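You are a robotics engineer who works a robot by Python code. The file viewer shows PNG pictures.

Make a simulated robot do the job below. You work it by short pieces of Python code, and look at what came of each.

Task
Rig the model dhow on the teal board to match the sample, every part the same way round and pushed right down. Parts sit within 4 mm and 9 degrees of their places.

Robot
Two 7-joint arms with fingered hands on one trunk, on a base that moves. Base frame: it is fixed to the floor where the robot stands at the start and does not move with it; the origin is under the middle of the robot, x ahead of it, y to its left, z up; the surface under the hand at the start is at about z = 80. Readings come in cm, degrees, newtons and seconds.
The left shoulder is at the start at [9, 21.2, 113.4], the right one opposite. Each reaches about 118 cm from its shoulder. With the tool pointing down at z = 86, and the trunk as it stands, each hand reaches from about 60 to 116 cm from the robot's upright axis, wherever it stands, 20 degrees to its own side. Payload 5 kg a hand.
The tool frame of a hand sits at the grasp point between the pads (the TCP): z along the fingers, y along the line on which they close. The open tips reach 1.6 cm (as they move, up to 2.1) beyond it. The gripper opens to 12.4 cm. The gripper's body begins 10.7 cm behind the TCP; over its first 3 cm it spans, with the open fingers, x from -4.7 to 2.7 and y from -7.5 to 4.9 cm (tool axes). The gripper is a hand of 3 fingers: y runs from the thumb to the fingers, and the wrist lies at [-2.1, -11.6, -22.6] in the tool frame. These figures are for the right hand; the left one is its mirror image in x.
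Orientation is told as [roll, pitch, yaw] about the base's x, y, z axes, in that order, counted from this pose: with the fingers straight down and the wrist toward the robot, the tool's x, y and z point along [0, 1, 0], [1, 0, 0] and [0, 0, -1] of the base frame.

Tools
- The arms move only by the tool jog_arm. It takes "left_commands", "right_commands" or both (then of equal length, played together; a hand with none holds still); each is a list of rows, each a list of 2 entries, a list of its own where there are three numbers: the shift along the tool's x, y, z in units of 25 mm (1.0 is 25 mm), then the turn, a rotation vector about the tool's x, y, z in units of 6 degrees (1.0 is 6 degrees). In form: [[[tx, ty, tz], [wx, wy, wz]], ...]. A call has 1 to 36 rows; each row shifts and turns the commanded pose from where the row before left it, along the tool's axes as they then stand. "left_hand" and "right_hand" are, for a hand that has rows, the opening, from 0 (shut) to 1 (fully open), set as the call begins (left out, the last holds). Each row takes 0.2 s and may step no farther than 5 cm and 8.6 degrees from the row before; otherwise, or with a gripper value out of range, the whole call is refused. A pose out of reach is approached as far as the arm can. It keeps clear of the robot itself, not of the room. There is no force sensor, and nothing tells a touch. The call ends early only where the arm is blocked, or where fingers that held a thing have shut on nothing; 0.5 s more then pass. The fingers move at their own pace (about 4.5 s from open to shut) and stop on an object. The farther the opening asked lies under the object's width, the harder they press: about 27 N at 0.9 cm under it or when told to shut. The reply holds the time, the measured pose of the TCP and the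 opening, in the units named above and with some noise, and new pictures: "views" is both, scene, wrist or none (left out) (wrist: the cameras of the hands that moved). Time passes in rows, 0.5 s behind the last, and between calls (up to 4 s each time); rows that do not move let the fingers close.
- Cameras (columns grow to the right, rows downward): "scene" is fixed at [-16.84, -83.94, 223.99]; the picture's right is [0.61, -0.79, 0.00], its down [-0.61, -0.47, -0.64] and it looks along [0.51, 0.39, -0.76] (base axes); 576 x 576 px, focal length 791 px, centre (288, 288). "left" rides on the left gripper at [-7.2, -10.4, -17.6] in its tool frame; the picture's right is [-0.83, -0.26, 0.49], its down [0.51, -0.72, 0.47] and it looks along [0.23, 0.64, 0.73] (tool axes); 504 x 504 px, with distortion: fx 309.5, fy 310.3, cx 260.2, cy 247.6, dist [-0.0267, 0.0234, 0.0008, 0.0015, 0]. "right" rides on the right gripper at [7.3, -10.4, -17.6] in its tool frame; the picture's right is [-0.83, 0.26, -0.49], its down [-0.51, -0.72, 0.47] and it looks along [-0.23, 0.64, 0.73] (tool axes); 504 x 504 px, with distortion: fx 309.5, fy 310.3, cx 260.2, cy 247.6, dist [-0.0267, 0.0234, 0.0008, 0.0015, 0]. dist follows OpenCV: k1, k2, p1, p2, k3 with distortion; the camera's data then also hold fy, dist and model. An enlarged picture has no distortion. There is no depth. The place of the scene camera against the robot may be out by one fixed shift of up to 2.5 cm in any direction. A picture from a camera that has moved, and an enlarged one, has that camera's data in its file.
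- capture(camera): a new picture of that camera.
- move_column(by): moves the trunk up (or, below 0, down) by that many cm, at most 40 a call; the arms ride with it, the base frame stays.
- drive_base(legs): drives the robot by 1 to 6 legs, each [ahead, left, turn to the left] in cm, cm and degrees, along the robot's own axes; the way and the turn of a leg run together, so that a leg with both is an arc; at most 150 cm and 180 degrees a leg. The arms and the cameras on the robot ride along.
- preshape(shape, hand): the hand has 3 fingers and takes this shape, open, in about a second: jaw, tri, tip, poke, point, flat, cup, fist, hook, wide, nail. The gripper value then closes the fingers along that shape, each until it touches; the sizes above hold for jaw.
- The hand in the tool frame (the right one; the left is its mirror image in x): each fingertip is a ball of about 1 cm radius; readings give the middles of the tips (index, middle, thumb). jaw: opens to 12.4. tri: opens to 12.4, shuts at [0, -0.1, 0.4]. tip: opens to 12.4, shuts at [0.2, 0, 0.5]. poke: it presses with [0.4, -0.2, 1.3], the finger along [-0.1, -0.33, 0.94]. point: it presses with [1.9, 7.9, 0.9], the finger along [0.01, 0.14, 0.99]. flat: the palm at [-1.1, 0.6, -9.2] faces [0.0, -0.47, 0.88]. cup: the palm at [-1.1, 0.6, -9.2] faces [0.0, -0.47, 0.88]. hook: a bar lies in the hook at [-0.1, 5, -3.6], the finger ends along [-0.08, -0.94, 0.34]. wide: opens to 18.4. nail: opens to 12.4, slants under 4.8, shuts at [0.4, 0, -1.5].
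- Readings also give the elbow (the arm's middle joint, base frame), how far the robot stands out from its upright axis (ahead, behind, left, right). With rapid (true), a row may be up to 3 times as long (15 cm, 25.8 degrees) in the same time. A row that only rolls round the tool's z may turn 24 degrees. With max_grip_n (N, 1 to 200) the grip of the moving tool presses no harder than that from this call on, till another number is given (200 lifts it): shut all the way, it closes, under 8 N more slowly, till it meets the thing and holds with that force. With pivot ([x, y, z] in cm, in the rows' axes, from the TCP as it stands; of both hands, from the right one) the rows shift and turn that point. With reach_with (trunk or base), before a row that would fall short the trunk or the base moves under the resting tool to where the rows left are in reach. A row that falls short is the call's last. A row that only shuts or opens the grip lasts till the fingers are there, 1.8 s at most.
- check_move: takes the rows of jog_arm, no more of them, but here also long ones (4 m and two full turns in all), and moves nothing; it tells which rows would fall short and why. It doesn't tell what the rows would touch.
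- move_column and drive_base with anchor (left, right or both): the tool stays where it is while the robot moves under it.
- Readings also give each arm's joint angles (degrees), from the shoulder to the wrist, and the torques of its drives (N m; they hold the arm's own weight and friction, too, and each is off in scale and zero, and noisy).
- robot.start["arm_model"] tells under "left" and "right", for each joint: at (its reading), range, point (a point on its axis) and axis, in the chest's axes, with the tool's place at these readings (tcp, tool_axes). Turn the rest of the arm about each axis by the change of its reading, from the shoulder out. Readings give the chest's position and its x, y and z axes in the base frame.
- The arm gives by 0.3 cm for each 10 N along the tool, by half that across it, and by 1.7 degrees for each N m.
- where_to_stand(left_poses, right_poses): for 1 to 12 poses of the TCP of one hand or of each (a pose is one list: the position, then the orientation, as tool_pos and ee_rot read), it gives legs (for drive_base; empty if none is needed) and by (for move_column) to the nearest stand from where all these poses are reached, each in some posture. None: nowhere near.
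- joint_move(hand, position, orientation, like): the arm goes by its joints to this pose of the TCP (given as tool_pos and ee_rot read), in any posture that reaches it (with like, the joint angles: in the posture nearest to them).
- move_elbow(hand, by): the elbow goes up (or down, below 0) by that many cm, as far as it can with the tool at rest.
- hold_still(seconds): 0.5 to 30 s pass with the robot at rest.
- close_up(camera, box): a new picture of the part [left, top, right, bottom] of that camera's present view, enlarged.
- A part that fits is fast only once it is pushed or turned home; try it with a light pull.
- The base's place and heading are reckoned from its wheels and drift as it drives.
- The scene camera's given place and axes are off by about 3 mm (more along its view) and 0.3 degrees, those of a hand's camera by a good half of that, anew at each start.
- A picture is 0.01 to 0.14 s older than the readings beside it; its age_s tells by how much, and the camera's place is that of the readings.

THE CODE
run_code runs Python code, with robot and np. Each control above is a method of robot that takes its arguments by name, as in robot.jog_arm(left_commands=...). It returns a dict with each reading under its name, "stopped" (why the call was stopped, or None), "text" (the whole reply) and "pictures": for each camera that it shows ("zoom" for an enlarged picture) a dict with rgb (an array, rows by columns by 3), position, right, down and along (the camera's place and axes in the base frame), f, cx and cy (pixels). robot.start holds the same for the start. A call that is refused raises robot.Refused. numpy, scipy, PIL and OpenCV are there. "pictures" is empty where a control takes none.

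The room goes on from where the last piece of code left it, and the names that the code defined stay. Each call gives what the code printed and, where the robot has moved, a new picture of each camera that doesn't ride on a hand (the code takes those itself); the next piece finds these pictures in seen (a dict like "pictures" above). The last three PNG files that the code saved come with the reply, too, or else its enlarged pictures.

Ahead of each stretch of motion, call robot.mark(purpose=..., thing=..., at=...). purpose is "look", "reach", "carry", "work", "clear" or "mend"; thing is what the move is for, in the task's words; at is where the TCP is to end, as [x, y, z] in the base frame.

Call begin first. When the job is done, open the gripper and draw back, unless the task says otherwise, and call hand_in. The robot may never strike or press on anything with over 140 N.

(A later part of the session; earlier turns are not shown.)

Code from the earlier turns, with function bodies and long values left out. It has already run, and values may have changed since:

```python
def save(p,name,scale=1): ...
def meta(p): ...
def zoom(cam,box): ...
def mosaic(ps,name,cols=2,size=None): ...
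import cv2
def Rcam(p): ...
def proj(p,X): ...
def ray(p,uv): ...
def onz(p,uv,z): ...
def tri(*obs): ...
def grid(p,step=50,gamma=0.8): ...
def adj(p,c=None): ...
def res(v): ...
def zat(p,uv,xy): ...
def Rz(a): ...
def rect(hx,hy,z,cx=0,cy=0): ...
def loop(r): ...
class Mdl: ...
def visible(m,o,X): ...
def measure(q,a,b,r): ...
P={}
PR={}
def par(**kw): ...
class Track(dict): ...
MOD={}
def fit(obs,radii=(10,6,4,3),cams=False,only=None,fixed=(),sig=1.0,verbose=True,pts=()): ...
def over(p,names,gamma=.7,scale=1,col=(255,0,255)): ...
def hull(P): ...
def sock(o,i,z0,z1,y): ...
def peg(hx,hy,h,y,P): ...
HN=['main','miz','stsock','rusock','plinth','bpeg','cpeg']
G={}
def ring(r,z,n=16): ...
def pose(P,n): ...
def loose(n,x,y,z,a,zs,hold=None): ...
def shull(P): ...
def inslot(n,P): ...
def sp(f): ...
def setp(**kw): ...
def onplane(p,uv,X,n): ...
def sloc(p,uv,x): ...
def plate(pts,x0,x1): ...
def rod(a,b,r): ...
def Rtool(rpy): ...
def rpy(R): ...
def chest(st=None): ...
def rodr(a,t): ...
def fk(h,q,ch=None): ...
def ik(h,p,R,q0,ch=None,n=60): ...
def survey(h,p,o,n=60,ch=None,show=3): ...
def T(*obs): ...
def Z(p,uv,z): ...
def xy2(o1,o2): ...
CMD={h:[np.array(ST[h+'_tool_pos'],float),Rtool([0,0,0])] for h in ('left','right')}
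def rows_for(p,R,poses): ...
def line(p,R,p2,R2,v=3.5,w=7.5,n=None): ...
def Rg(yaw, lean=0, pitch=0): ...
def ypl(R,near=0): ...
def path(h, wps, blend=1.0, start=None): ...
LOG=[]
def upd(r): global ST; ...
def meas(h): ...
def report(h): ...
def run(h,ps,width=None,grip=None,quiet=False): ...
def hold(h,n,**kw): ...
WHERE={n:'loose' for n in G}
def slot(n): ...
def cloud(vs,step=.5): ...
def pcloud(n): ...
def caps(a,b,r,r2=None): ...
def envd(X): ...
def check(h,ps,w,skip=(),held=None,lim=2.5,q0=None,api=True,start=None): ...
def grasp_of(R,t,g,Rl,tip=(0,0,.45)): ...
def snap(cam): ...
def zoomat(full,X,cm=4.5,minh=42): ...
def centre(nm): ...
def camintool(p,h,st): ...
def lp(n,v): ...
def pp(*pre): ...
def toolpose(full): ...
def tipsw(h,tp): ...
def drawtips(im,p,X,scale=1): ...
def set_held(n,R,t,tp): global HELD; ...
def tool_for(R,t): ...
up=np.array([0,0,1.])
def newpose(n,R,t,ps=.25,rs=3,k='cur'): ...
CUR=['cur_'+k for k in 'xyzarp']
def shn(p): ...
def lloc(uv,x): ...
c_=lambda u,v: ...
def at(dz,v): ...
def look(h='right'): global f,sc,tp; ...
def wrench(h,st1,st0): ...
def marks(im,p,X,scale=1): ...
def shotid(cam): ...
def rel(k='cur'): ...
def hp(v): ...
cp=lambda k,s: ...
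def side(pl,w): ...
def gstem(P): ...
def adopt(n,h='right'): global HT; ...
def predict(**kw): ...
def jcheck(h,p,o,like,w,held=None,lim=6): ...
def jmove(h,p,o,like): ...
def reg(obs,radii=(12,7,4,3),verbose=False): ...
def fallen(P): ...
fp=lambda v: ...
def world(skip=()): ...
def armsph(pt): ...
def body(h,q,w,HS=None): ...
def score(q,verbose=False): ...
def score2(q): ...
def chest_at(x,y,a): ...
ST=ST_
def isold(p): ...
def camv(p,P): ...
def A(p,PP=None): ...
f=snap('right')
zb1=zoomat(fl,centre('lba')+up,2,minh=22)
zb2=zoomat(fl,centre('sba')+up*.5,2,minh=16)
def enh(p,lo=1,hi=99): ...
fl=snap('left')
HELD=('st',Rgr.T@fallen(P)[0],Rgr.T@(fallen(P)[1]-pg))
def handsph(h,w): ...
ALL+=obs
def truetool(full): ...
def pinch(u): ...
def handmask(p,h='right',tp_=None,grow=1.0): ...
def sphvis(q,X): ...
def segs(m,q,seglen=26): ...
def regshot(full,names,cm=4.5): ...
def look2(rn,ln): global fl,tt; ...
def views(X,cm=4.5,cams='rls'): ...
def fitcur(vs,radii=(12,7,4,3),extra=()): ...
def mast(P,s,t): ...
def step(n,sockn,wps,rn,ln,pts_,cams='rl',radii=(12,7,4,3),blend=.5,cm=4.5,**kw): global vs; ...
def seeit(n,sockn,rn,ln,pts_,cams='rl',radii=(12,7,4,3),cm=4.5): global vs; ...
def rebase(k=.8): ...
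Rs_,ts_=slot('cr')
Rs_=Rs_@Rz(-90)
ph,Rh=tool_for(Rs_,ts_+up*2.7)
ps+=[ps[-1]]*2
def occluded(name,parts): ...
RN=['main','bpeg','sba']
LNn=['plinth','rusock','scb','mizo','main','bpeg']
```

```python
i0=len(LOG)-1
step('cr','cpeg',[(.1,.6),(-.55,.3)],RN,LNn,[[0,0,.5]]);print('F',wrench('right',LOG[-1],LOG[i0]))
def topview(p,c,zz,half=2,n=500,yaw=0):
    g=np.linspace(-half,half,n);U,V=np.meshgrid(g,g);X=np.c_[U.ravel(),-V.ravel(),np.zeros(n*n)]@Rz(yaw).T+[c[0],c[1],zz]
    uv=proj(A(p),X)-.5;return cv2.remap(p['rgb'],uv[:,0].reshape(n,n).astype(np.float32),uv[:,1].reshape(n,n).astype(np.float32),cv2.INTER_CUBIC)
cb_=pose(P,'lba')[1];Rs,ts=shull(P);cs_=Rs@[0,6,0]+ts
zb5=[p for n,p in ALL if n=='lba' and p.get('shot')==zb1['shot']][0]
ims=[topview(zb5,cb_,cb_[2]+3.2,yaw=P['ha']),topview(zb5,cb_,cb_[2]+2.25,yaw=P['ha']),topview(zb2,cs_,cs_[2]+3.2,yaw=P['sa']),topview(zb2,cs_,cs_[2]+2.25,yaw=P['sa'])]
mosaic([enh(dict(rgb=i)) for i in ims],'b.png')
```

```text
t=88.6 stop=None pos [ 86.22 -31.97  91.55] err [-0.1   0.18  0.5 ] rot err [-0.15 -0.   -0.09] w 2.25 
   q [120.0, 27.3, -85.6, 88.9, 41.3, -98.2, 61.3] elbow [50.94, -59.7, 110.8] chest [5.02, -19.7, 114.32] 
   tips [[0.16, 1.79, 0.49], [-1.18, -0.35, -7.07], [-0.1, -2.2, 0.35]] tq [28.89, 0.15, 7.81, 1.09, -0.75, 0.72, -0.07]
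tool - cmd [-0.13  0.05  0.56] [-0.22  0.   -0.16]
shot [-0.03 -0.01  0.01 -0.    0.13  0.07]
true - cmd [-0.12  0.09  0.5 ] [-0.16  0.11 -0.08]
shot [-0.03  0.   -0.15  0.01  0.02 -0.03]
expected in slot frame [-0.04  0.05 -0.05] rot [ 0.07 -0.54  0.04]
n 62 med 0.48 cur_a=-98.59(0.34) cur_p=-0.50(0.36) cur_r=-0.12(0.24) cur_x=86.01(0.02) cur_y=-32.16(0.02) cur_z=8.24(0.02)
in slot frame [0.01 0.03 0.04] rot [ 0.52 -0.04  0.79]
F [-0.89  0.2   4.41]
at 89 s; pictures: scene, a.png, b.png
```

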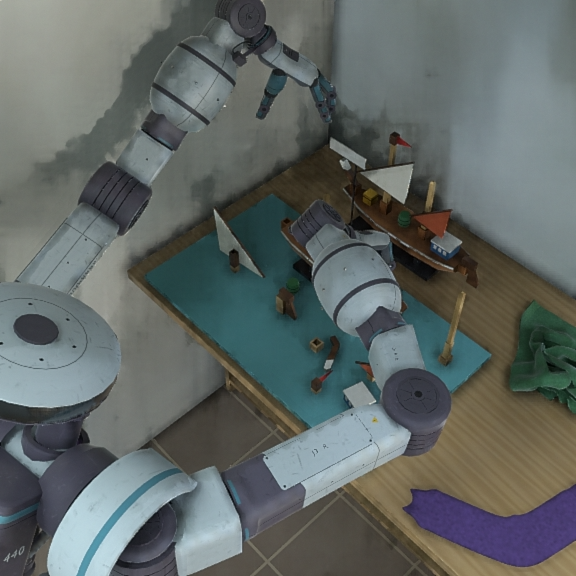

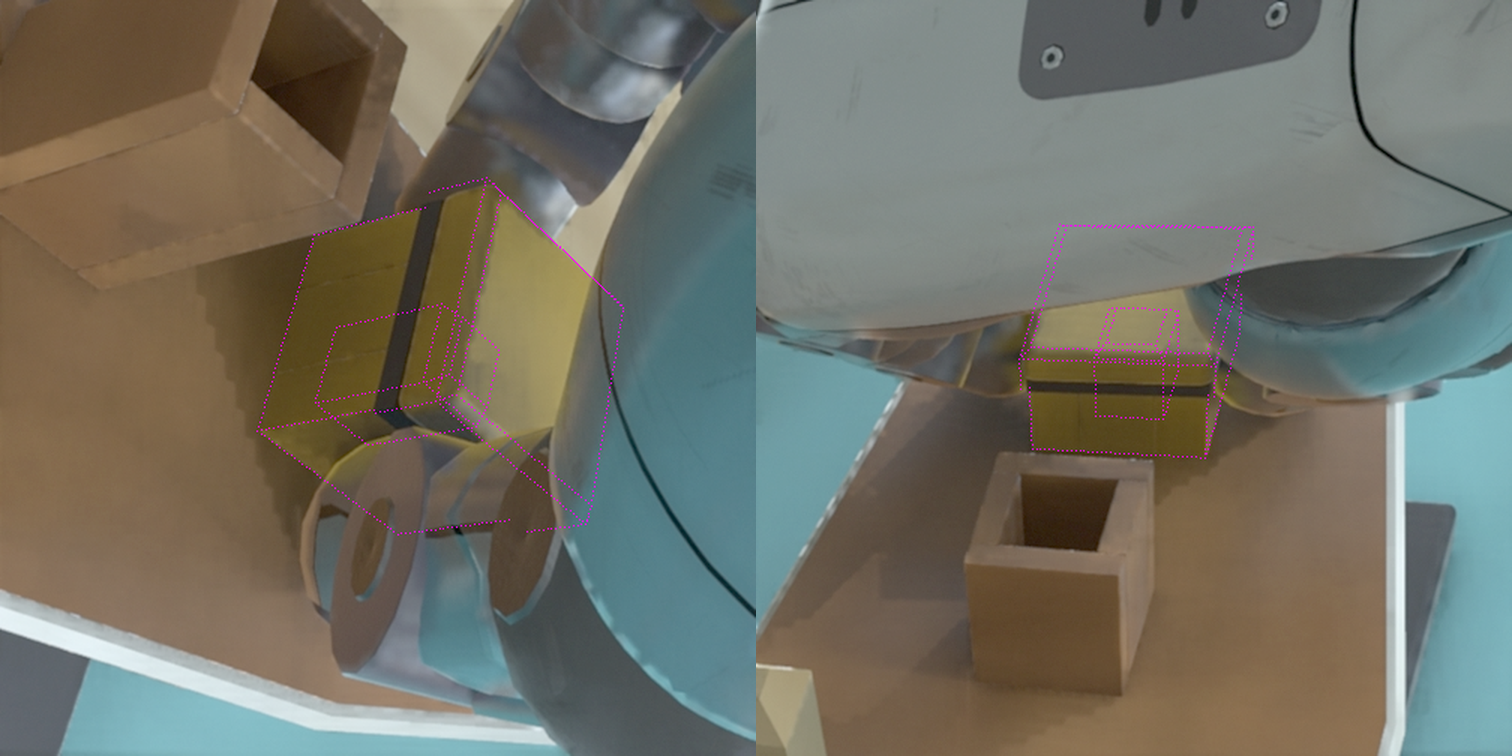

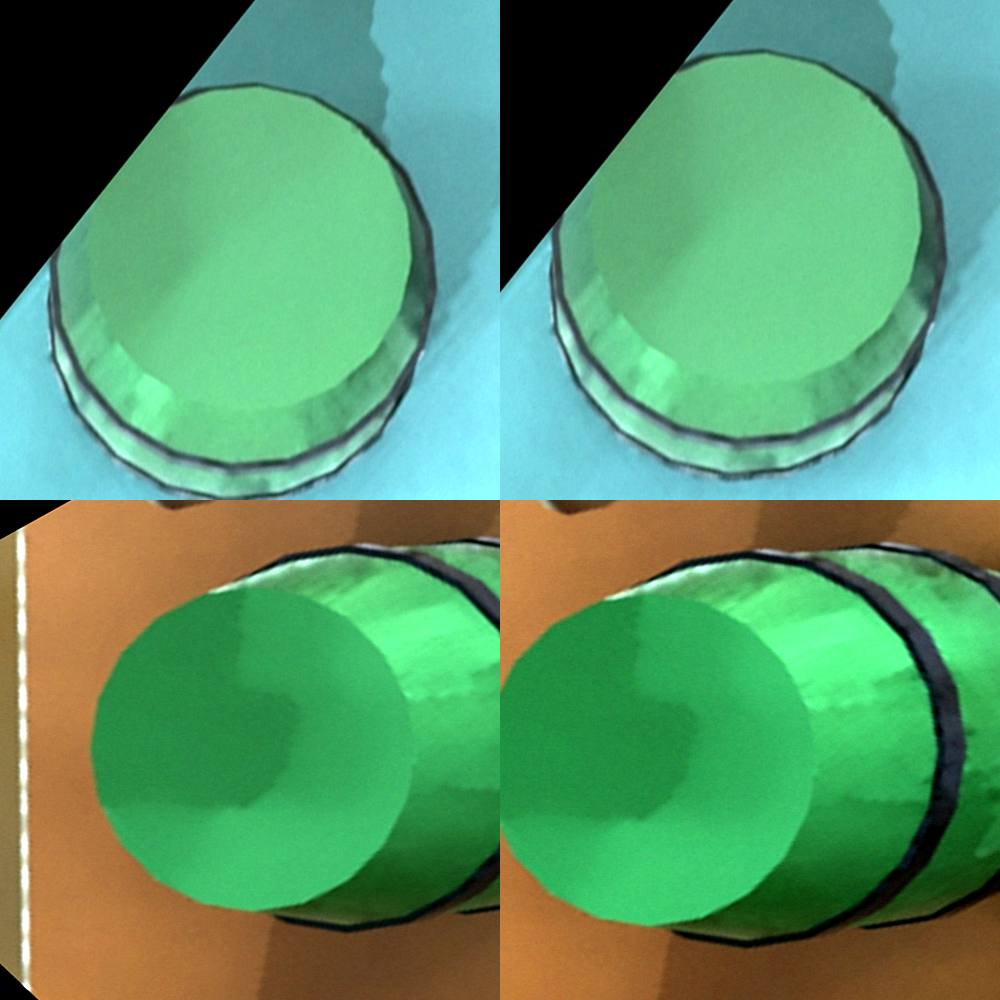

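```python
def polar(im,r0,r1,half=2):
    n=im.shape[0];a=np.radians(np.arange(0,360,.5));r=np.linspace(r0,r1,120)
    X=(np.outer(r,np.cos(a))/half+1)*(n-1)/2;Y=(-np.outer(r,np.sin(a))/half+1)*(n-1)/2
    return cv2.remap(im,X.astype(np.float32),Y.astype(np.float32),cv2.INTER_CUBIC),a,r
def phase(im,r0,r1,rng_,mode):
    pl,a,r=polar(im,r0,r1);g=cv2.GaussianBlur(pl.astype(float),(0,0),2)
    if mode=='edge': s=np.linalg.norm(np.gradient(g,axis=0),axis=2)
    else: s=-g[...,1]
    rr=r[s[3:-3].argmax(0)+3];d=np.degrees(a);m=((d-rng_[0])%360)<(rng_[1]-rng_[0])%360;out=[]
    for N in (12,14,16,18,20,24):
        B=np.c_[np.ones(len(a)),np.cos(a),np.sin(a),np.cos(2*a),np.sin(2*a),np.cos(N*a),np.sin(N*a)];w=m*1.
        for _ in range(8): c=np.linalg.lstsq(B*w[:,None],rr*w,rcond=None)[0];w=m/np.sqrt(1+((rr-B@c)/.008)**2)
        out.append((N,round(float(np.hypot(c[-2],c[-1])),4),round(float(np.degrees(np.arctan2(c[-1],c[-2]))/N),1)))
    return out
print('loose lid',phase(ims[0],1.22,1.36,(200,385),'edge'));print('loose hoop',phase(ims[1],1.44,1.64,(170,470),'dark'))
print('sample lid',phase(ims[2],1.22,1.36,(80,400),'edge'));print('sample hoop',phase(ims[3],1.44,1.75,(260,460),'dark'))
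mosaic([enh(dict(rgb=polar(i,1.1,1.75)[0])) for i in ims],'a.png',cols=1,size=1440)
```

```text
loose lid [(12, 0.0006, -11.9), (14, 0.0005, -9.2), (16, 0.0003, -9.8), (18, 0.0015, -0.2), (20, 0.0058, -4.1), (24, 0.0009, -1.8)]
loose hoop [(12, 0.0023, -4.5), (14, 0.0005, 11.6), (16, 0.0013, -9.3), (18, 0.0017, 9.8), (20, 0.0066, -3.8), (24, 0.0016, -1.8)]
sample lid [(12, 0.0008, -6.2), (14, 0.001, -12.6), (16, 0.0012, 9.8), (18, 0.0008, 5.3), (20, 0.0051, 0.1), (24, 0.0008, 1.8)]
sample hoop [(12, 0.0017, 1.1), (14, 0.001, 1.7), (16, 0.0025, -1.8), (18, 0.0023, -6.8), (20, 0.0082, 0.1), (24, 0.0027, 0.3)]
at 89 s; pictures: a.png
```

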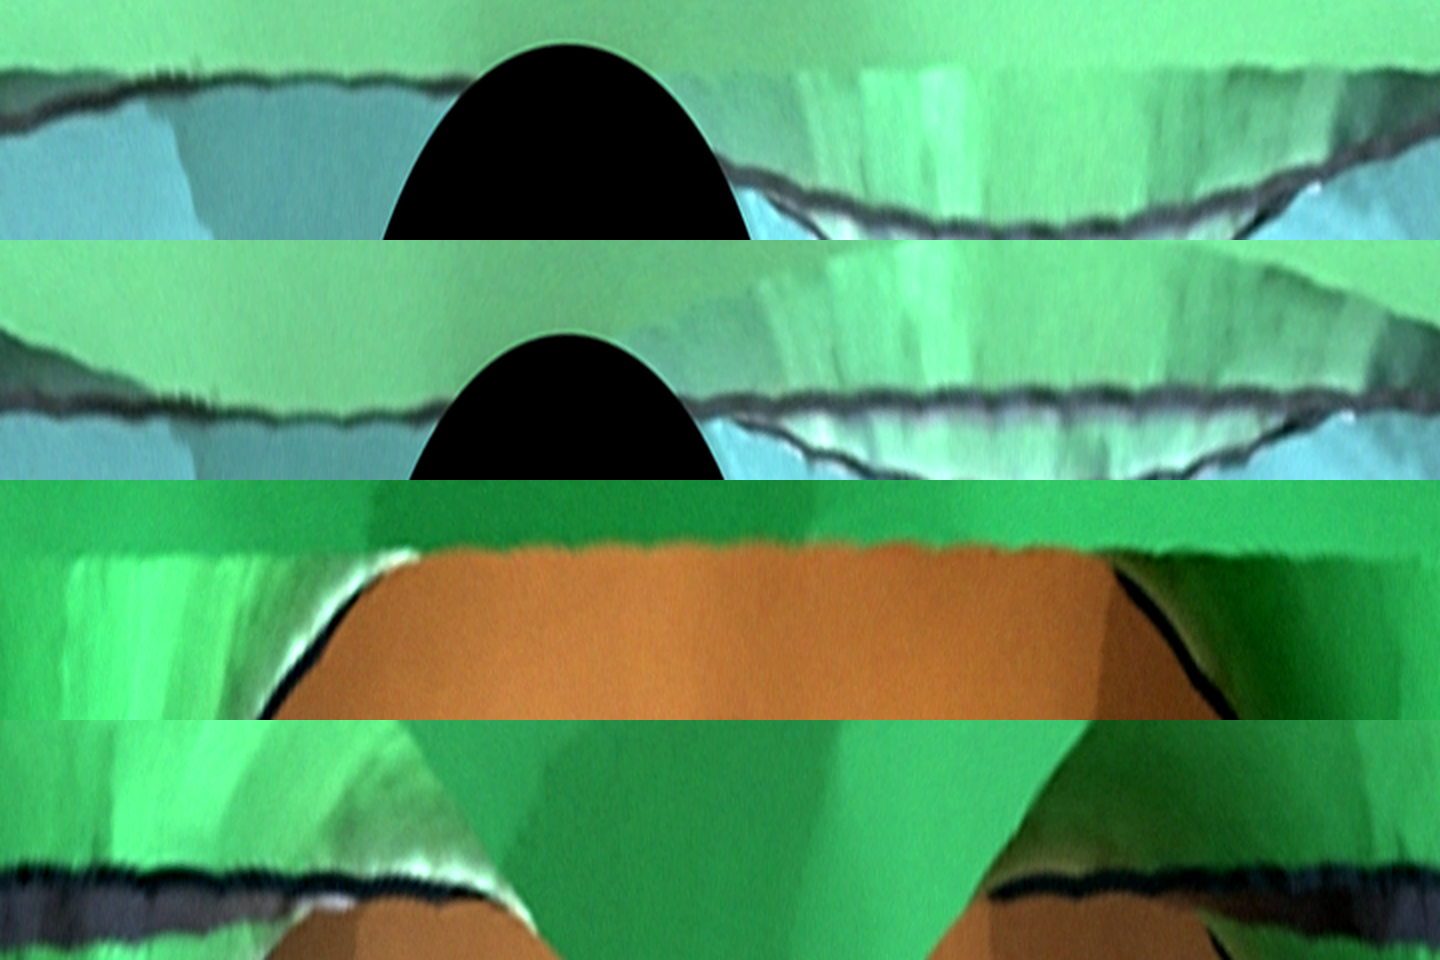

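```python
def letgo(n,thing,w,dz=-.05):
    robot.mark(purpose='clear',thing=thing,at=(CMD['right'][0]+up*6).tolist())
    p,R=CMD['right'];q,_=tool_for(Rs_,ts_+up*dz);q=np.r_[p[:2],q[2]]
    run('right',[(q,R)]*2,width=w,quiet=True);WHERE[n]='set';print('width',ST['right_width'],ST['clock'])
letgo('cr','yellow crate',4.4)
p0,R0_=CMD['right']
Rb,tb=Rz(P['ha']-4),pose(P,'lba')[1];PJ=pinch([0,1,.045])
pg,Rgr=grasp_of(Rb,tb,[0,0,1.6],Rg(90,0)@PJ,tip=(-.35,.05,.42))
ps=path('right',[(p0+up*4+[0,.8,0],None,1.5),([80,-24,101],(25,8,-3),3)],blend=2)
check('right',ps,4.4,lim=4,api=False)
robot.mark(purpose='reach',thing='green barrel',at=pg.tolist())
run('right',ps)
r=robot.preshape(shape='jaw',hand='right');upd(r);report('right')
ps=path('right',[(pg+[-1.5,-2,13],Rgr,2),(pg+up*8,Rgr,1.4),(pg+up*4.2,Rgr,1)],blend=2);ps+=[ps[-1]]
pa=ps+path('right',[(pg,Rgr,1)],start=ps[-1]);check('right',pa,np.maximum(4.2,12.4-.5*np.arange(len(pa))),lim=4)
```

```text
width 2.57 89.5
10 rows; q end [121.  36. -75. 103.  60. -77.  39.] margin 16 elbow [ 47.48 -66.3  112.48] 
 near: {('index', 'cr'): (1.12, 1), ('index', 'main'): (2.35, 4), ('index', 'stsock'): (3.66, 0), ('index', 'cpeg'): (2.04, 0), ('index', 'hull'): (0.77, 0), ('middle', 'cr'): (1.74, 0), ('middle', 'main'): (3.17, 0), ('middle', 'stsock'): (3.98, 0), ('middle', 'cpeg'): (2.85, 0), ('thumb', 'cr'): (0.48, 0), ('thumb', 'main'): (2.65, 0), ('thumb', 'stsock'): (3.39, 0), ('thumb', 'cpeg'): (1.35, 0), ('thumb', 'hull'): (0.62, 0)}
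t=92.0 stop=None pos [ 79.87 -23.97 101.25] err [-0.13  0.03  0.25] rot err [ 0.13 -0.27 -0.3 ] w 4.49 
   q [121.1, 35.9, -74.6, 102.8, 59.1, -77.8, 39.0] elbow [47.77, -66.34, 112.3] chest [5.23, -19.67, 114.37] 
   tips [[0.1, 3.07, 0.48], [-1.2, -0.41, -5.66], [-0.02, -3.35, 0.34]] tq [28.55, -0.39, 10.98, 0.81, -0.87, 1.73, 0.05]
t=92.9 stop=None pos [ 79.87 -23.98 101.23] err [-0.13  0.02  0.23] rot err [ 0.13 -0.05 -0.59] w 11.66 
   q [121.0, 35.9, -74.6, 102.8, 59.2, -77.7, 39.0] elbow [47.69, -66.03, 112.3] chest [5.23, -19.67, 114.37] 
   tips [[0.84, 7.05, 0.44], [-1.51, 6.16, 0.48], [0.0, -7.08, 0.29]] tq [28.77, -0.94, 11.41, 1.54, -0.95, 1.75, -0.05]
24 rows; q end [107.  26. -73.  83.  90. -61. -27.] margin 38 elbow [ 49.55 -59.09 101.22] 
 near: {('index', 'm'): (2.38, 1), ('middle', 'm'): (2.06, 2), ('middle', 'hull'): (1.71, 23), ('thumb', 'ru'): (2.49, 23), ('thumb', 'hull'): (2.68, 23), ('thumb', 'holders'): (2.54, 23), ('index', 'W'): (2.08, 23), ('index', 'ba'): (0.8, 23), ('middle', 'ba'): (0.83, 23), ('thumb', 'ba'): (0.69, 23), ('index', 'board'): (0.66, 23), ('middle', 'board'): (0.66, 23), ('thumb', 'board'): (0.49, 23), ('palm', 'hull'): (3.27, 23)}
  every row is in reach
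at 93 s; pictures: scene
```

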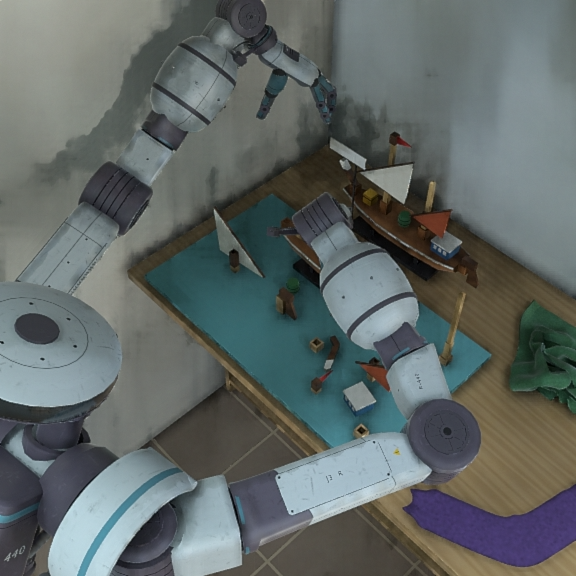

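```python
ps=path('right',[(CMD['right'][0]+[-2.5,2,-2],(38,6,-3),2),(pg+[-1.5,-2,12.5],Rgr,2),(pg+up*8,Rgr,1.6),(pg+up*4.2,Rgr,1.2)],blend=2);ps+=[ps[-1]]
run('right',ps,width=4.3)
look2(['lba','lW','lru','lcr_none'][:3],['plinth','rusock','scb','mizo','bpeg'])
def verify(n,pts_,cams='ls',yaw=0,cm=4.5,occ=()):
    global Rs_,ts_
    keep=Rs_,ts_;Rs_,ts_=slot(n);Rs_=Rs_@Rz(yaw);newpose(n,Rs_,ts_,ps=.3,rs=2);PR['cur_x']=(PR['cur_x'][0],.04);PR['cur_y']=(PR['cur_y'][0],.04)
    V=sum([MOD[o](P).V for o in occ],[])
    def f_(P):
        m=G[n](P).tf(*pose(P,'cur'));m.V=m.V+V;return m
    MOD['cur']=f_
    v=sum([views(Rs_@np.array(x,float)+ts_,cm,cams=cams) for x in pts_],[]);print(n,end=' ');fitcur(v,(10,6,3));ims=[over(p,['cur'],gamma=.6) for p in v];Rs_,ts_=keep;return ims
mosaic([over(f,[]),over(zoomat(f,centre('lba')),['lba']),over(fl,[])]+verify('cr',[[0,0,1]],'l',-90)+verify('m',[[0,0,4],[0,0,16]],'l',occ=['miz']),'a.png',cols=3)
```

```text
t=96.7 stop=None pos [ 79.3  -13.07  88.  ] err [-0.1   0.08  0.2 ] rot err [ 0.02 -0.01 -0.02] w 4.34 
   q [109.1, 26.4, -71.9, 83.9, 91.5, -63.2, -25.0] elbow [50.06, -59.43, 103.35] chest [5.22, -19.77, 114.6] 
   tips [[0.8, 3.1, 0.46], [-1.64, 3.09, 0.46], [0.07, -3.27, 0.3]] tq [31.88, -0.71, 10.63, 5.6, 0.1, 2.05, 0.03]
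tool - cmd [-0.22  0.04  0.09] [-0.01 -0.01 -0.06]
shot [ 0.13  0.08  0.02 -0.05  0.11  0.1 ]
true - cmd [-0.1   0.01  0.09] [-0.04  0.02  0.09]
shot [-0.04 -0.05  0.04  0.1   0.04  0.02]
cr n 47 med 0.44 cur_a=-98.94(0.32) cur_p=0.21(0.27) cur_r=-0.50(0.34) cur_x=86.01(0.01) cur_y=-32.17(0.04) cur_z=8.29(0.05)
in slot frame [0.01 0.02 0.09] rot [-0.13 -0.53  0.44]
m n 55 med 0.08 cur_a=-9.70(0.42) cur_p=-0.03(0.05) cur_r=0.00(0.13) cur_x=88.75(0.01) cur_y=-15.38(0.03) cur_z=8.21(0.10)
in slot frame [-0.01  0.    0.01] rot [ 0.01 -0.03 -0.32]
at 97 s; pictures: scene, a.png
```

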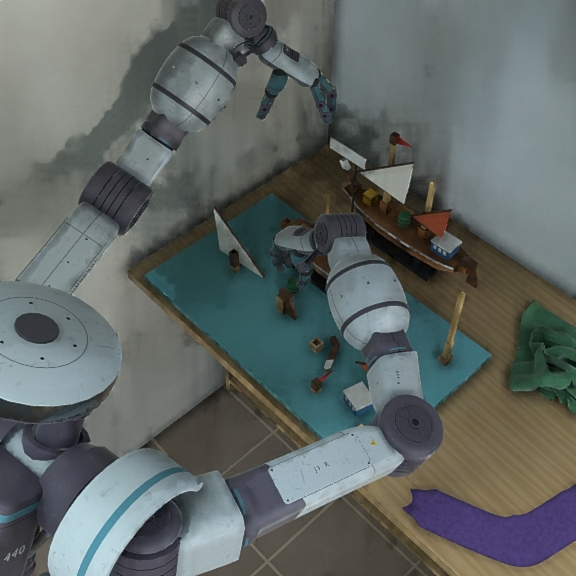

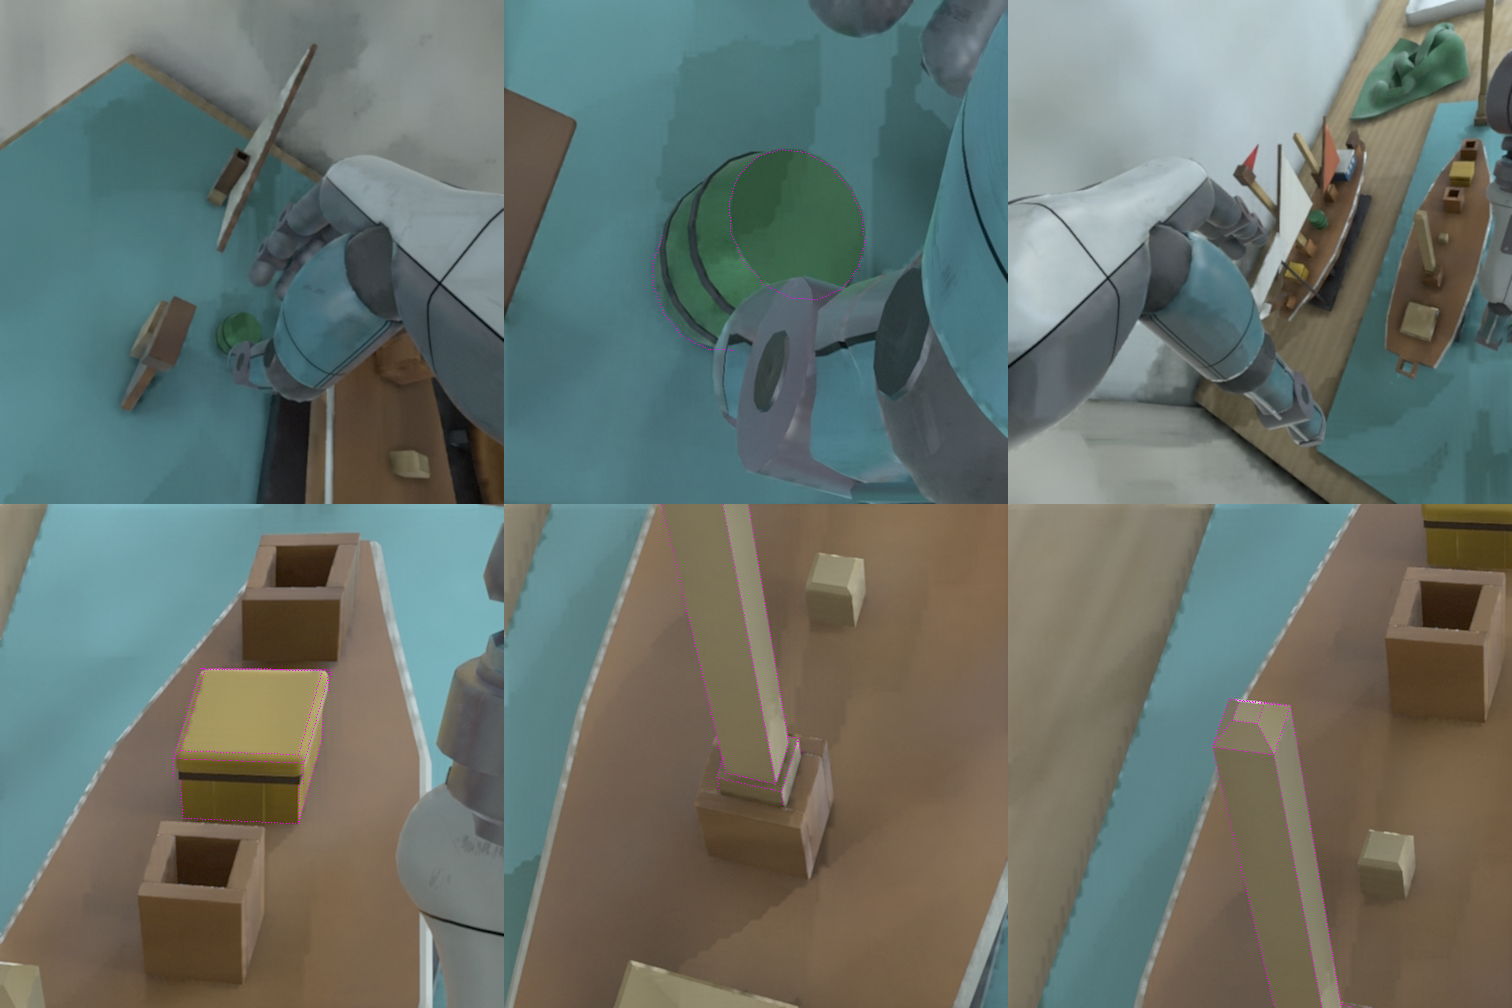

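```python
par(hz=(.62,.15),hw=(.1,.03),hR=(1.56,.05));setp(br=1.3,lba_a=P['ha']-4);PR['lba_a']=(P['lba_a'],.1)
def gba(P):
    m=Mdl().lines(ring(P['br'],P['bh'],20)).lines(ring(P['br'],0,20));c=P['bh']/2
    for s in(-1,1):
        for e in(-1,1): m.lines(ring(P['hR'],c+s*P['hz']+e*P['hw'],20))
    return m.occ(np.vstack([ring(P['br'],0,20),ring(P['hR'],c-P['hz']-P['hw'],20),ring(P['hR'],c+P['hz']+P['hw'],20),ring(P['br'],P['bh'],20)]))
G['ba']=gba
ob=[o for o in ALL if o[0] in('lba','sba')]+[('sba',zb2),('lba',handmask(zoomat(f,centre('lba'),3)))]
fit(ob,radii=(6,4,3),only=['hz','hw','hR','br','bh','lba_x','lba_y'])
tb=pose(P,'lba')[1];rebase(.5)
pg,Rgr=grasp_of(Rb,tb,[0,0,1.6],Rg(90,0)@PJ,tip=(-.38,.05,.42))
run('right',path('right',[(pg,Rgr,1.4)],blend=1.5),width=3.6)
hold('right',2,width=0,grip=10)
look();obs=regshot(f,['lW','lru']);tt=truetool(f)
newpose('ba',Rb,tb,ps=.3,rs=3);PR['cur_z']=(0.02,.04);vs=views(tb+up*1.6,3.5,'r');fit([('cur',p) for p in vs],radii=(12,8,4,3),only=CUR)
R,t=pose(P,'cur');print((tipsw('right',tt)-t)@R)
mosaic([over(p,['cur'],scale=1.5) for p in vs]+[over(zb2,['sba'],scale=1.5)],'a.png')
adopt('ba');Rs_,ts_=slot('ba');Rs_=Rs_@Rz(-90);p0,R0_=CMD['right'];ph,Rh=tool_for(Rs_,ts_+up*2.6);print(ypl(Rh))
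ps=path('right',[(p0+up*4,None,1.4),(p0+[-.7,-1.5,11],(62,0,-2.5),2.6),(ph+[-5,0,3],Rh,2.6),(ph+up*1.8,Rh,2),(ph,Rh,1)],blend=2);ps+=[ps[-1]]*2
check('right',ps,2.3,held=HELD,lim=4)
```

```text
n 483 med 0.42 bh=3.18(0.00) br=1.30(0.00) hR=1.57(0.00) hw=0.13(0.00) hz=0.61(0.00) lba_x=79.77(0.00) lba_y=-13.15(0.00)
t=98.1 stop=None pos [ 79.38 -13.09  83.63] err [-0.01  0.04  0.03] rot err [ 0.02 -0.01 -0.02] w 3.77 
   q [106.9, 26.3, -73.3, 83.0, 90.5, -60.6, -26.7] elbow [49.54, -59.01, 101.45] chest [5.26, -19.73, 114.48] 
   tips [[0.94, 2.71, 0.54], [-1.6, 2.74, 0.35], [-0.01, -2.93, 0.28]] tq [31.13, -0.11, 11.78, 6.28, 0.11, 1.78, -0.13]
t=100.0 stop=None pos [ 79.37 -13.09  83.64] err [-0.02  0.04  0.04] rot err [ 0.02 -0.01 -0.02] w 2.23 
   q [106.9, 26.3, -73.3, 83.0, 90.5, -60.6, -26.7] elbow [49.54, -59.01, 101.45] chest [5.25, -19.73, 114.48] 
   tips [[0.72, 1.68, 0.43], [-1.64, 1.95, 0.48], [0.01, -2.18, 0.26]] tq [31.22, 0.14, 10.96, 5.8, 0.12, 1.92, -0.05]
tool - cmd [-0.03  0.2  -0.15] [-0.01 -0.04 -0.05]
shot [ 0.11  0.12 -0.11 -0.03  0.07  0.14]
true - cmd [ 0.05  0.05 -0.09] [-0.06 -0.07  0.09]
n 29 med 0.42 cur_a=-13.39(3.00) cur_p=0.10(0.28) cur_r=1.23(0.55) cur_x=79.86(0.02) cur_y=-13.14(0.03) cur_z=0.02(0.04)
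[[-1.16  1.69  1.52]
 [ 1.2   1.97  1.49]
 [-0.45 -2.17  1.6 ]]
[-9.36  0.38 -1.41]
24 rows; q end [120.  25. -80.  87.  50. -85.  70.] margin 26 elbow [ 51.72 -57.74 110.91] 
 near: {('index', 'W'): (2.41, 0), ('index', 'board'): (0.97, 0), ('middle', 'hull'): (1.74, 0), ('middle', 'board'): (0.97, 0), ('thumb', 'ru'): (2.57, 0), ('thumb', 'hull'): (2.74, 0), ('thumb', 'holders'): (2.58, 0), ('thumb', 'board'): (0.88, 0), ('palm', 'hull'): (3.59, 0), ('held', 'hull'): (2.59, 2), ('held', 'holders'): (3.3, 3), ('held', 'board'): (0.34, 0), ('held', 'ru'): (3.59, 4), ('palm', 'm'): (2.14, 23), ('middle', 'm'): (2.23, 11), ('index', 'm'): (1.92, 13), ('middle', 'main'): (2.97, 21), ('index', 'bpeg'): (2.04, 23), ('middle', 'bpeg'): (1.99, 21), ('held', 'main'): (3.35, 20), ('held', 'bpeg'): (0.75, 21), ('index', 'miz'): (2.85, 21), ('thumb', 'bpeg'): (1.94, 23), ('held', 'miz'): (3.38, 23), ('thumb', 'miz'): (3.67, 21), ('held', 'm'): (3.79, 20), ('index', 'hull'): (3.15, 21)}
  every row is in reach
at 100 s; pictures: scene, a.png
```

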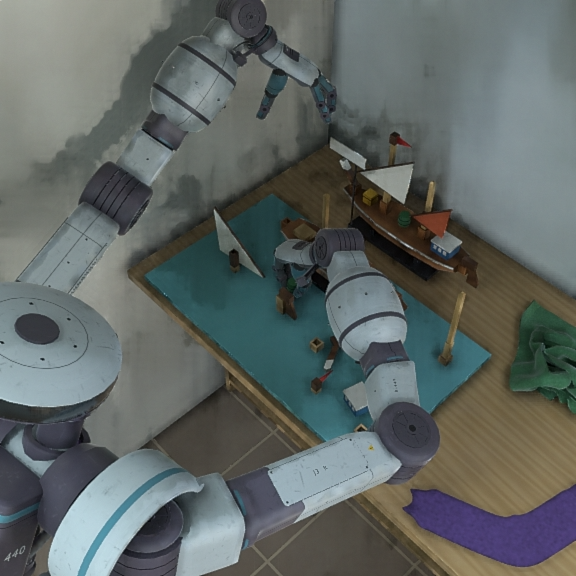

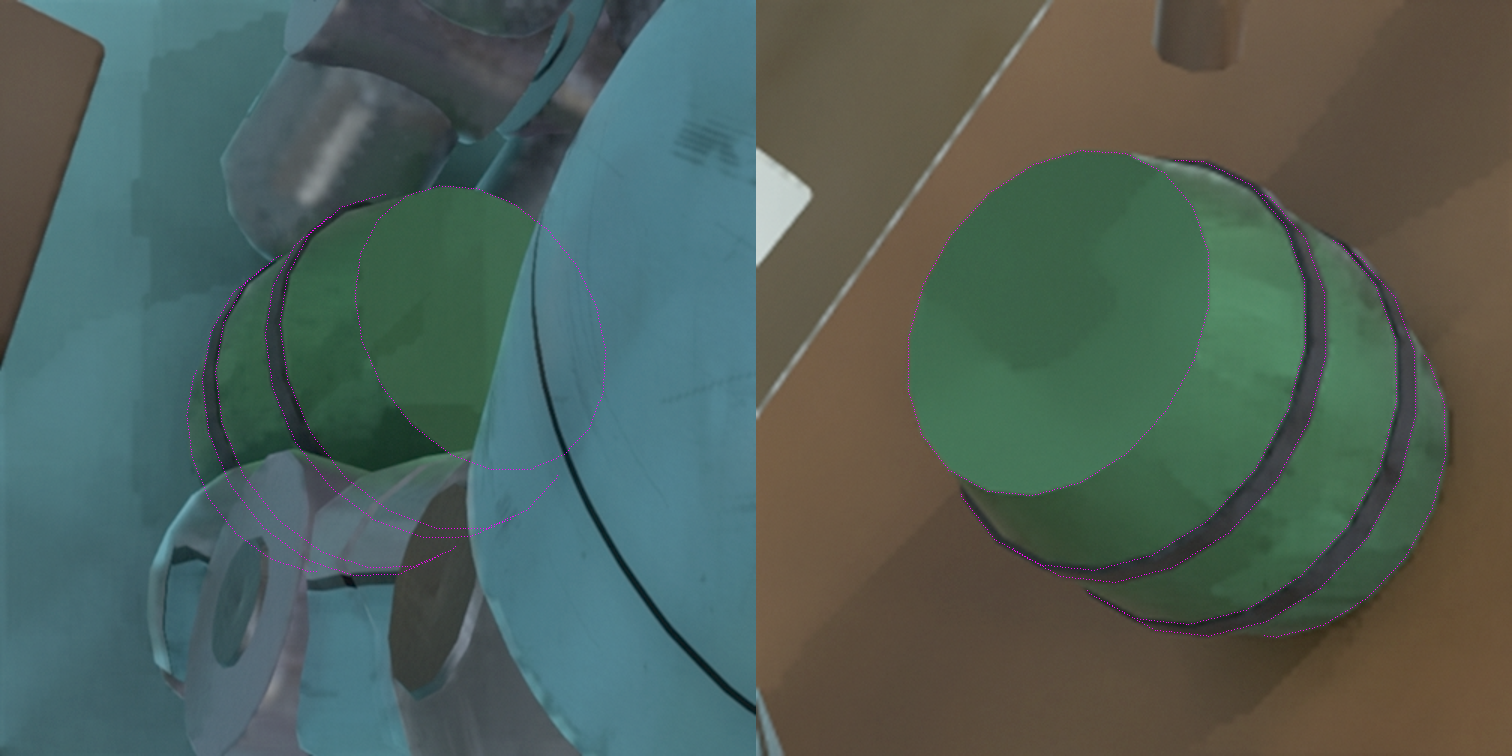

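```python
robot.mark(purpose='carry',thing='green barrel',at=(ph-up*2.6).tolist())
run('right',ps)
RN=['mizo','plinth','sba','scr'];LNn=['plinth','rusock','scb','mizo']
seeit('ba','bpeg',RN,LNn,[[0,0,.8]])
def bayaw():
    R,t=pose(P,'cur');out=[]
    for p in vs:
        for zz,r0,r1,md in ((3.18,1.22,1.38,'edge'),(2.2,1.44,1.7,'dark')):
            c=R@[0,0,zz]+t;im=topview(p,c,c[2],yaw=P['ha']);out.append(im);print(p['cam'],zz,phase(im,r0,r1,(40,160),md)[4])
    return out
mosaic([enh(dict(rgb=i)) for i in bayaw()],'b.png',cols=4,size=380)
```

```text
t=105.0 stop=None pos [ 87.7  -20.74  94.48] err [-0.1   0.08  0.1 ] rot err [0.3  0.06 0.16] w 1.86 
   q [119.2, 24.6, -79.4, 87.3, 49.3, -85.5, 69.9] elbow [51.58, -57.65, 110.59] chest [5.23, -19.64, 114.48] 
   tips [[0.86, 1.79, 0.56], [-1.57, 1.86, 0.54], [0.15, -2.21, 0.44]] tq [31.68, -0.95, 10.97, 2.22, -1.18, 1.16, 0.01]
tool - cmd [-0.05  0.17  0.05] [ 0.17  0.05 -0.09]
shot [ 0.06  0.09  0.08  0.07 -0.05 -0.07]
true - cmd [-0.08  0.04 -0.03] [ 0.16  0.07 -0.2 ]
shot [-0.03 -0.04  0.03  0.09  0.04  0.02]
expected in slot frame [-0.08 -0.15  2.66] rot [-0.05  0.22 -0.3 ]
n 76 med 0.41 cur_a=-99.68(3.00) cur_p=1.12(0.38) cur_r=-0.79(0.24) cur_x=87.63(0.02) cur_y=-21.27(0.01) cur_z=10.88(0.02)
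in slot frame [-0.01 -0.15  2.68] rot [-0.97 -0.97 -0.3 ]
right 3.18 (20, 0.0029, -5.4)
right 2.2 (20, 0.0059, -1.7)
left 3.18 (20, 0.007, -1.8)
left 2.2 (20, 0.006, -2.1)
at 105 s; pictures: scene, a.png, b.png
```

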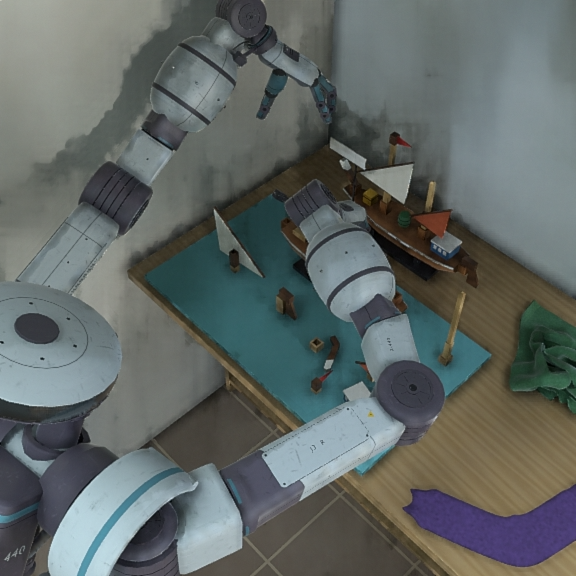

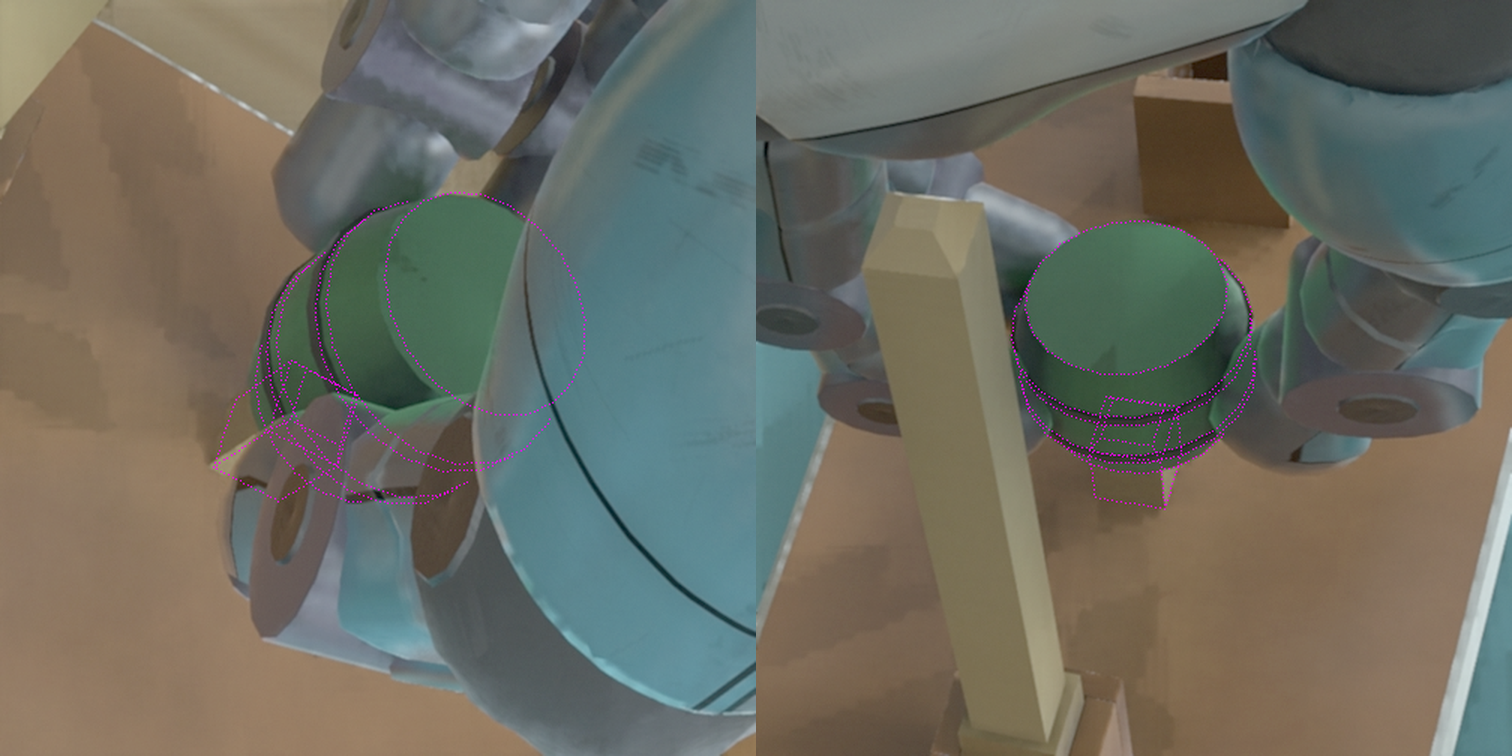

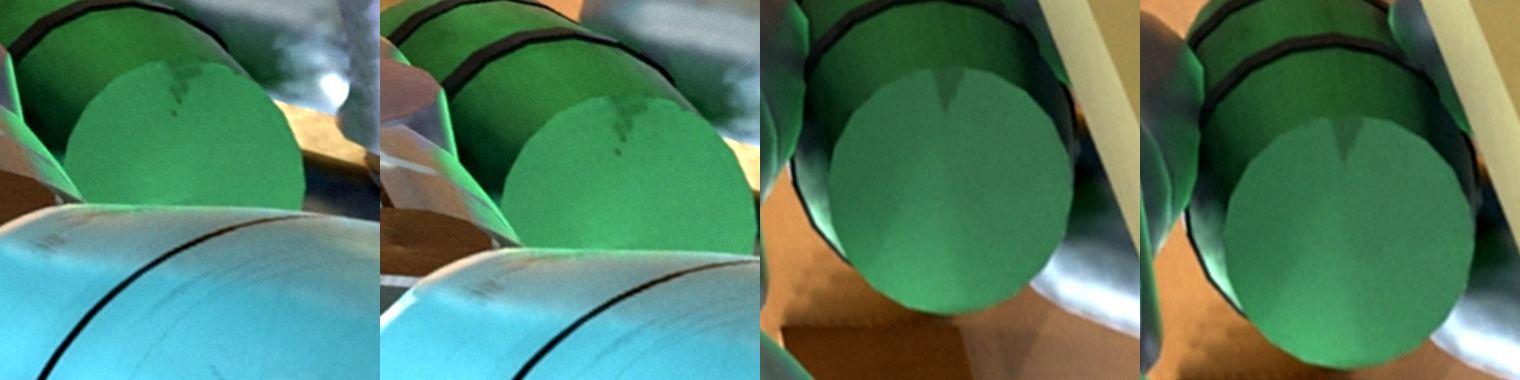

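```python
def matchscore(vs):
    s=0
    for p in vs:
        q=A(p);m=MOD['cur'](P)
        for i,t,a,b in segs(m,q):
            z_=measure(q,a,b,3)
            if z_ is not None: s+=z_[2]*np.exp(-.5*(np.dot((a+b)/2-z_[0],z_[1])/.8)**2)
    return s
def fitcur(vs,radii=(12,7,4,3),extra=(),multi=True):
    P0={k:P[k] for k in CUR};d=pose(P,'cur')[1]-A(vs[-1])['position'];d/=np.linalg.norm(d);res=[]
    d2=pose(P,'cur')[1]-A(vs[0])['position'];d2/=np.linalg.norm(d2)
    fit([('cur',p) for p in vs],radii=radii,only=CUR+list(extra),verbose=False);P1={k:P[k] for k in CUR};res.append((matchscore(vs),P1))
    if multi:
        for dd in (d,d2):
            for s in (-.4,-.2,.2,.4):
                P.update(P1)
                for k,e in zip(CUR[:3],dd*s): P[k]+=e
                fit([('cur',p) for p in vs],radii=(5,3),only=CUR,verbose=False);res.append((matchscore(vs),{k:P[k] for k in CUR}))
    P.update(max(res,key=lambda a:a[0])[1]);print('scores',[round(float(a[0])) for a in res],end=' ');rel()
PR['cur_a']=(P['ha']-90-1.9,.1);P['cur_a']=PR['cur_a'][0]
fitcur(vs)
mosaic([over(p,['cur','bpeg'],gamma=.6) for p in vs],'a.png',size=756);_=bayaw()
```

```text
scores [52, 56, 56, 52, 44, 43, 51, 52, 35] in slot frame [-0.09 -0.17  2.83] rot [-0.89 -1.06 -1.89]
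right 3.18 (20, 0.0253, -5.9)
right 2.2 (20, 0.0064, 0.5)
left 3.18 (20, 0.0077, -2.0)
left 2.2 (20, 0.0062, -1.9)
at 105 s; pictures: a.png
```

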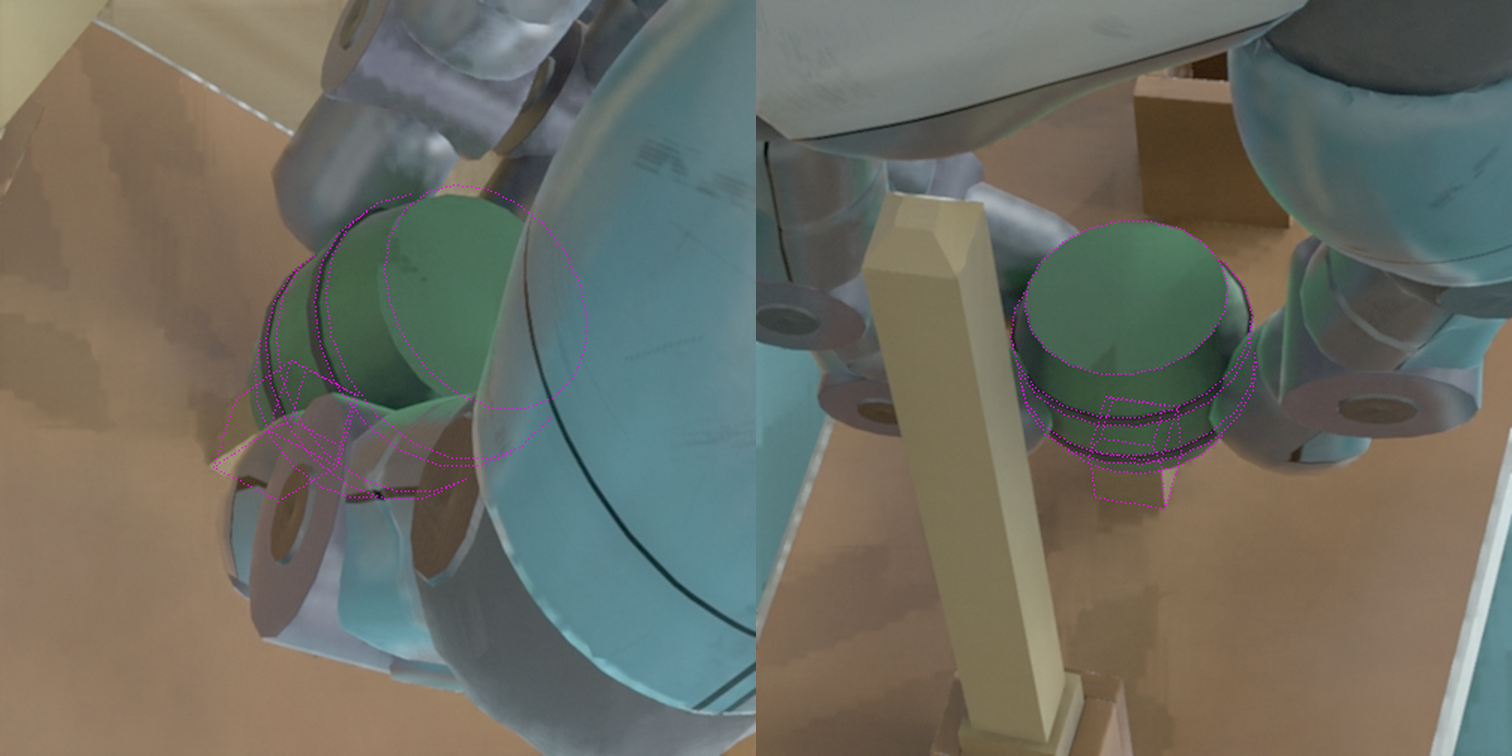

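```python
print(vs[0]['position'],f['position'],vs[0]['age_s'])
ob=[(n,handmask(p)) for n,p in [(n,zoomat(f,centre(n),4.5)) for n in ['mizo','plinth','scr','sM','rusock','sst']] if p is not None]
predict(ps=.5);PR['cur_a']=(P['ha']-90-1.9,.1);P['cur_a']=PR['cur_a'][0];PR['cur_z']=(P['cur_z'],.05)
fitcur(vs[:1]);im0=over(vs[0],['cur'],gamma=.6)
fit(ob+[('cur',p) for p in vs],radii=(5,3),cams=True,only=CUR+shn(f));rel();print([round(P[k],2) for k in shn(f)])
mosaic([over(p,[n],gamma=.6) for n,p in ob]+[im0]+[over(p,['cur','bpeg'],gamma=.6) for p in vs],'a.png',cols=3)
```

```text
[ 78.23 -11.68 111.84] [ 78.23 -11.68 111.84] 0.032
scores [21, 22, 21, 21, 21, 22, 21, 21, 21] in slot frame [-0.09 -0.18  2.66] rot [-0.45 -1.02 -1.89]
n 325 med 0.37 cur_a=-101.28(0.10) cur_p=1.33(0.35) cur_r=-0.89(0.19) cur_x=87.62(0.02) cur_y=-21.30(0.01) cur_z=10.81(0.02)
in slot frame [ 0.02 -0.16  2.62] rot [-1.14 -1.12 -1.89]
[np.float64(0.19), np.float64(0.14), np.float64(0.1), np.float64(-0.02), np.float64(0.1), np.float64(0.01)]
at 105 s; pictures: a.png
```

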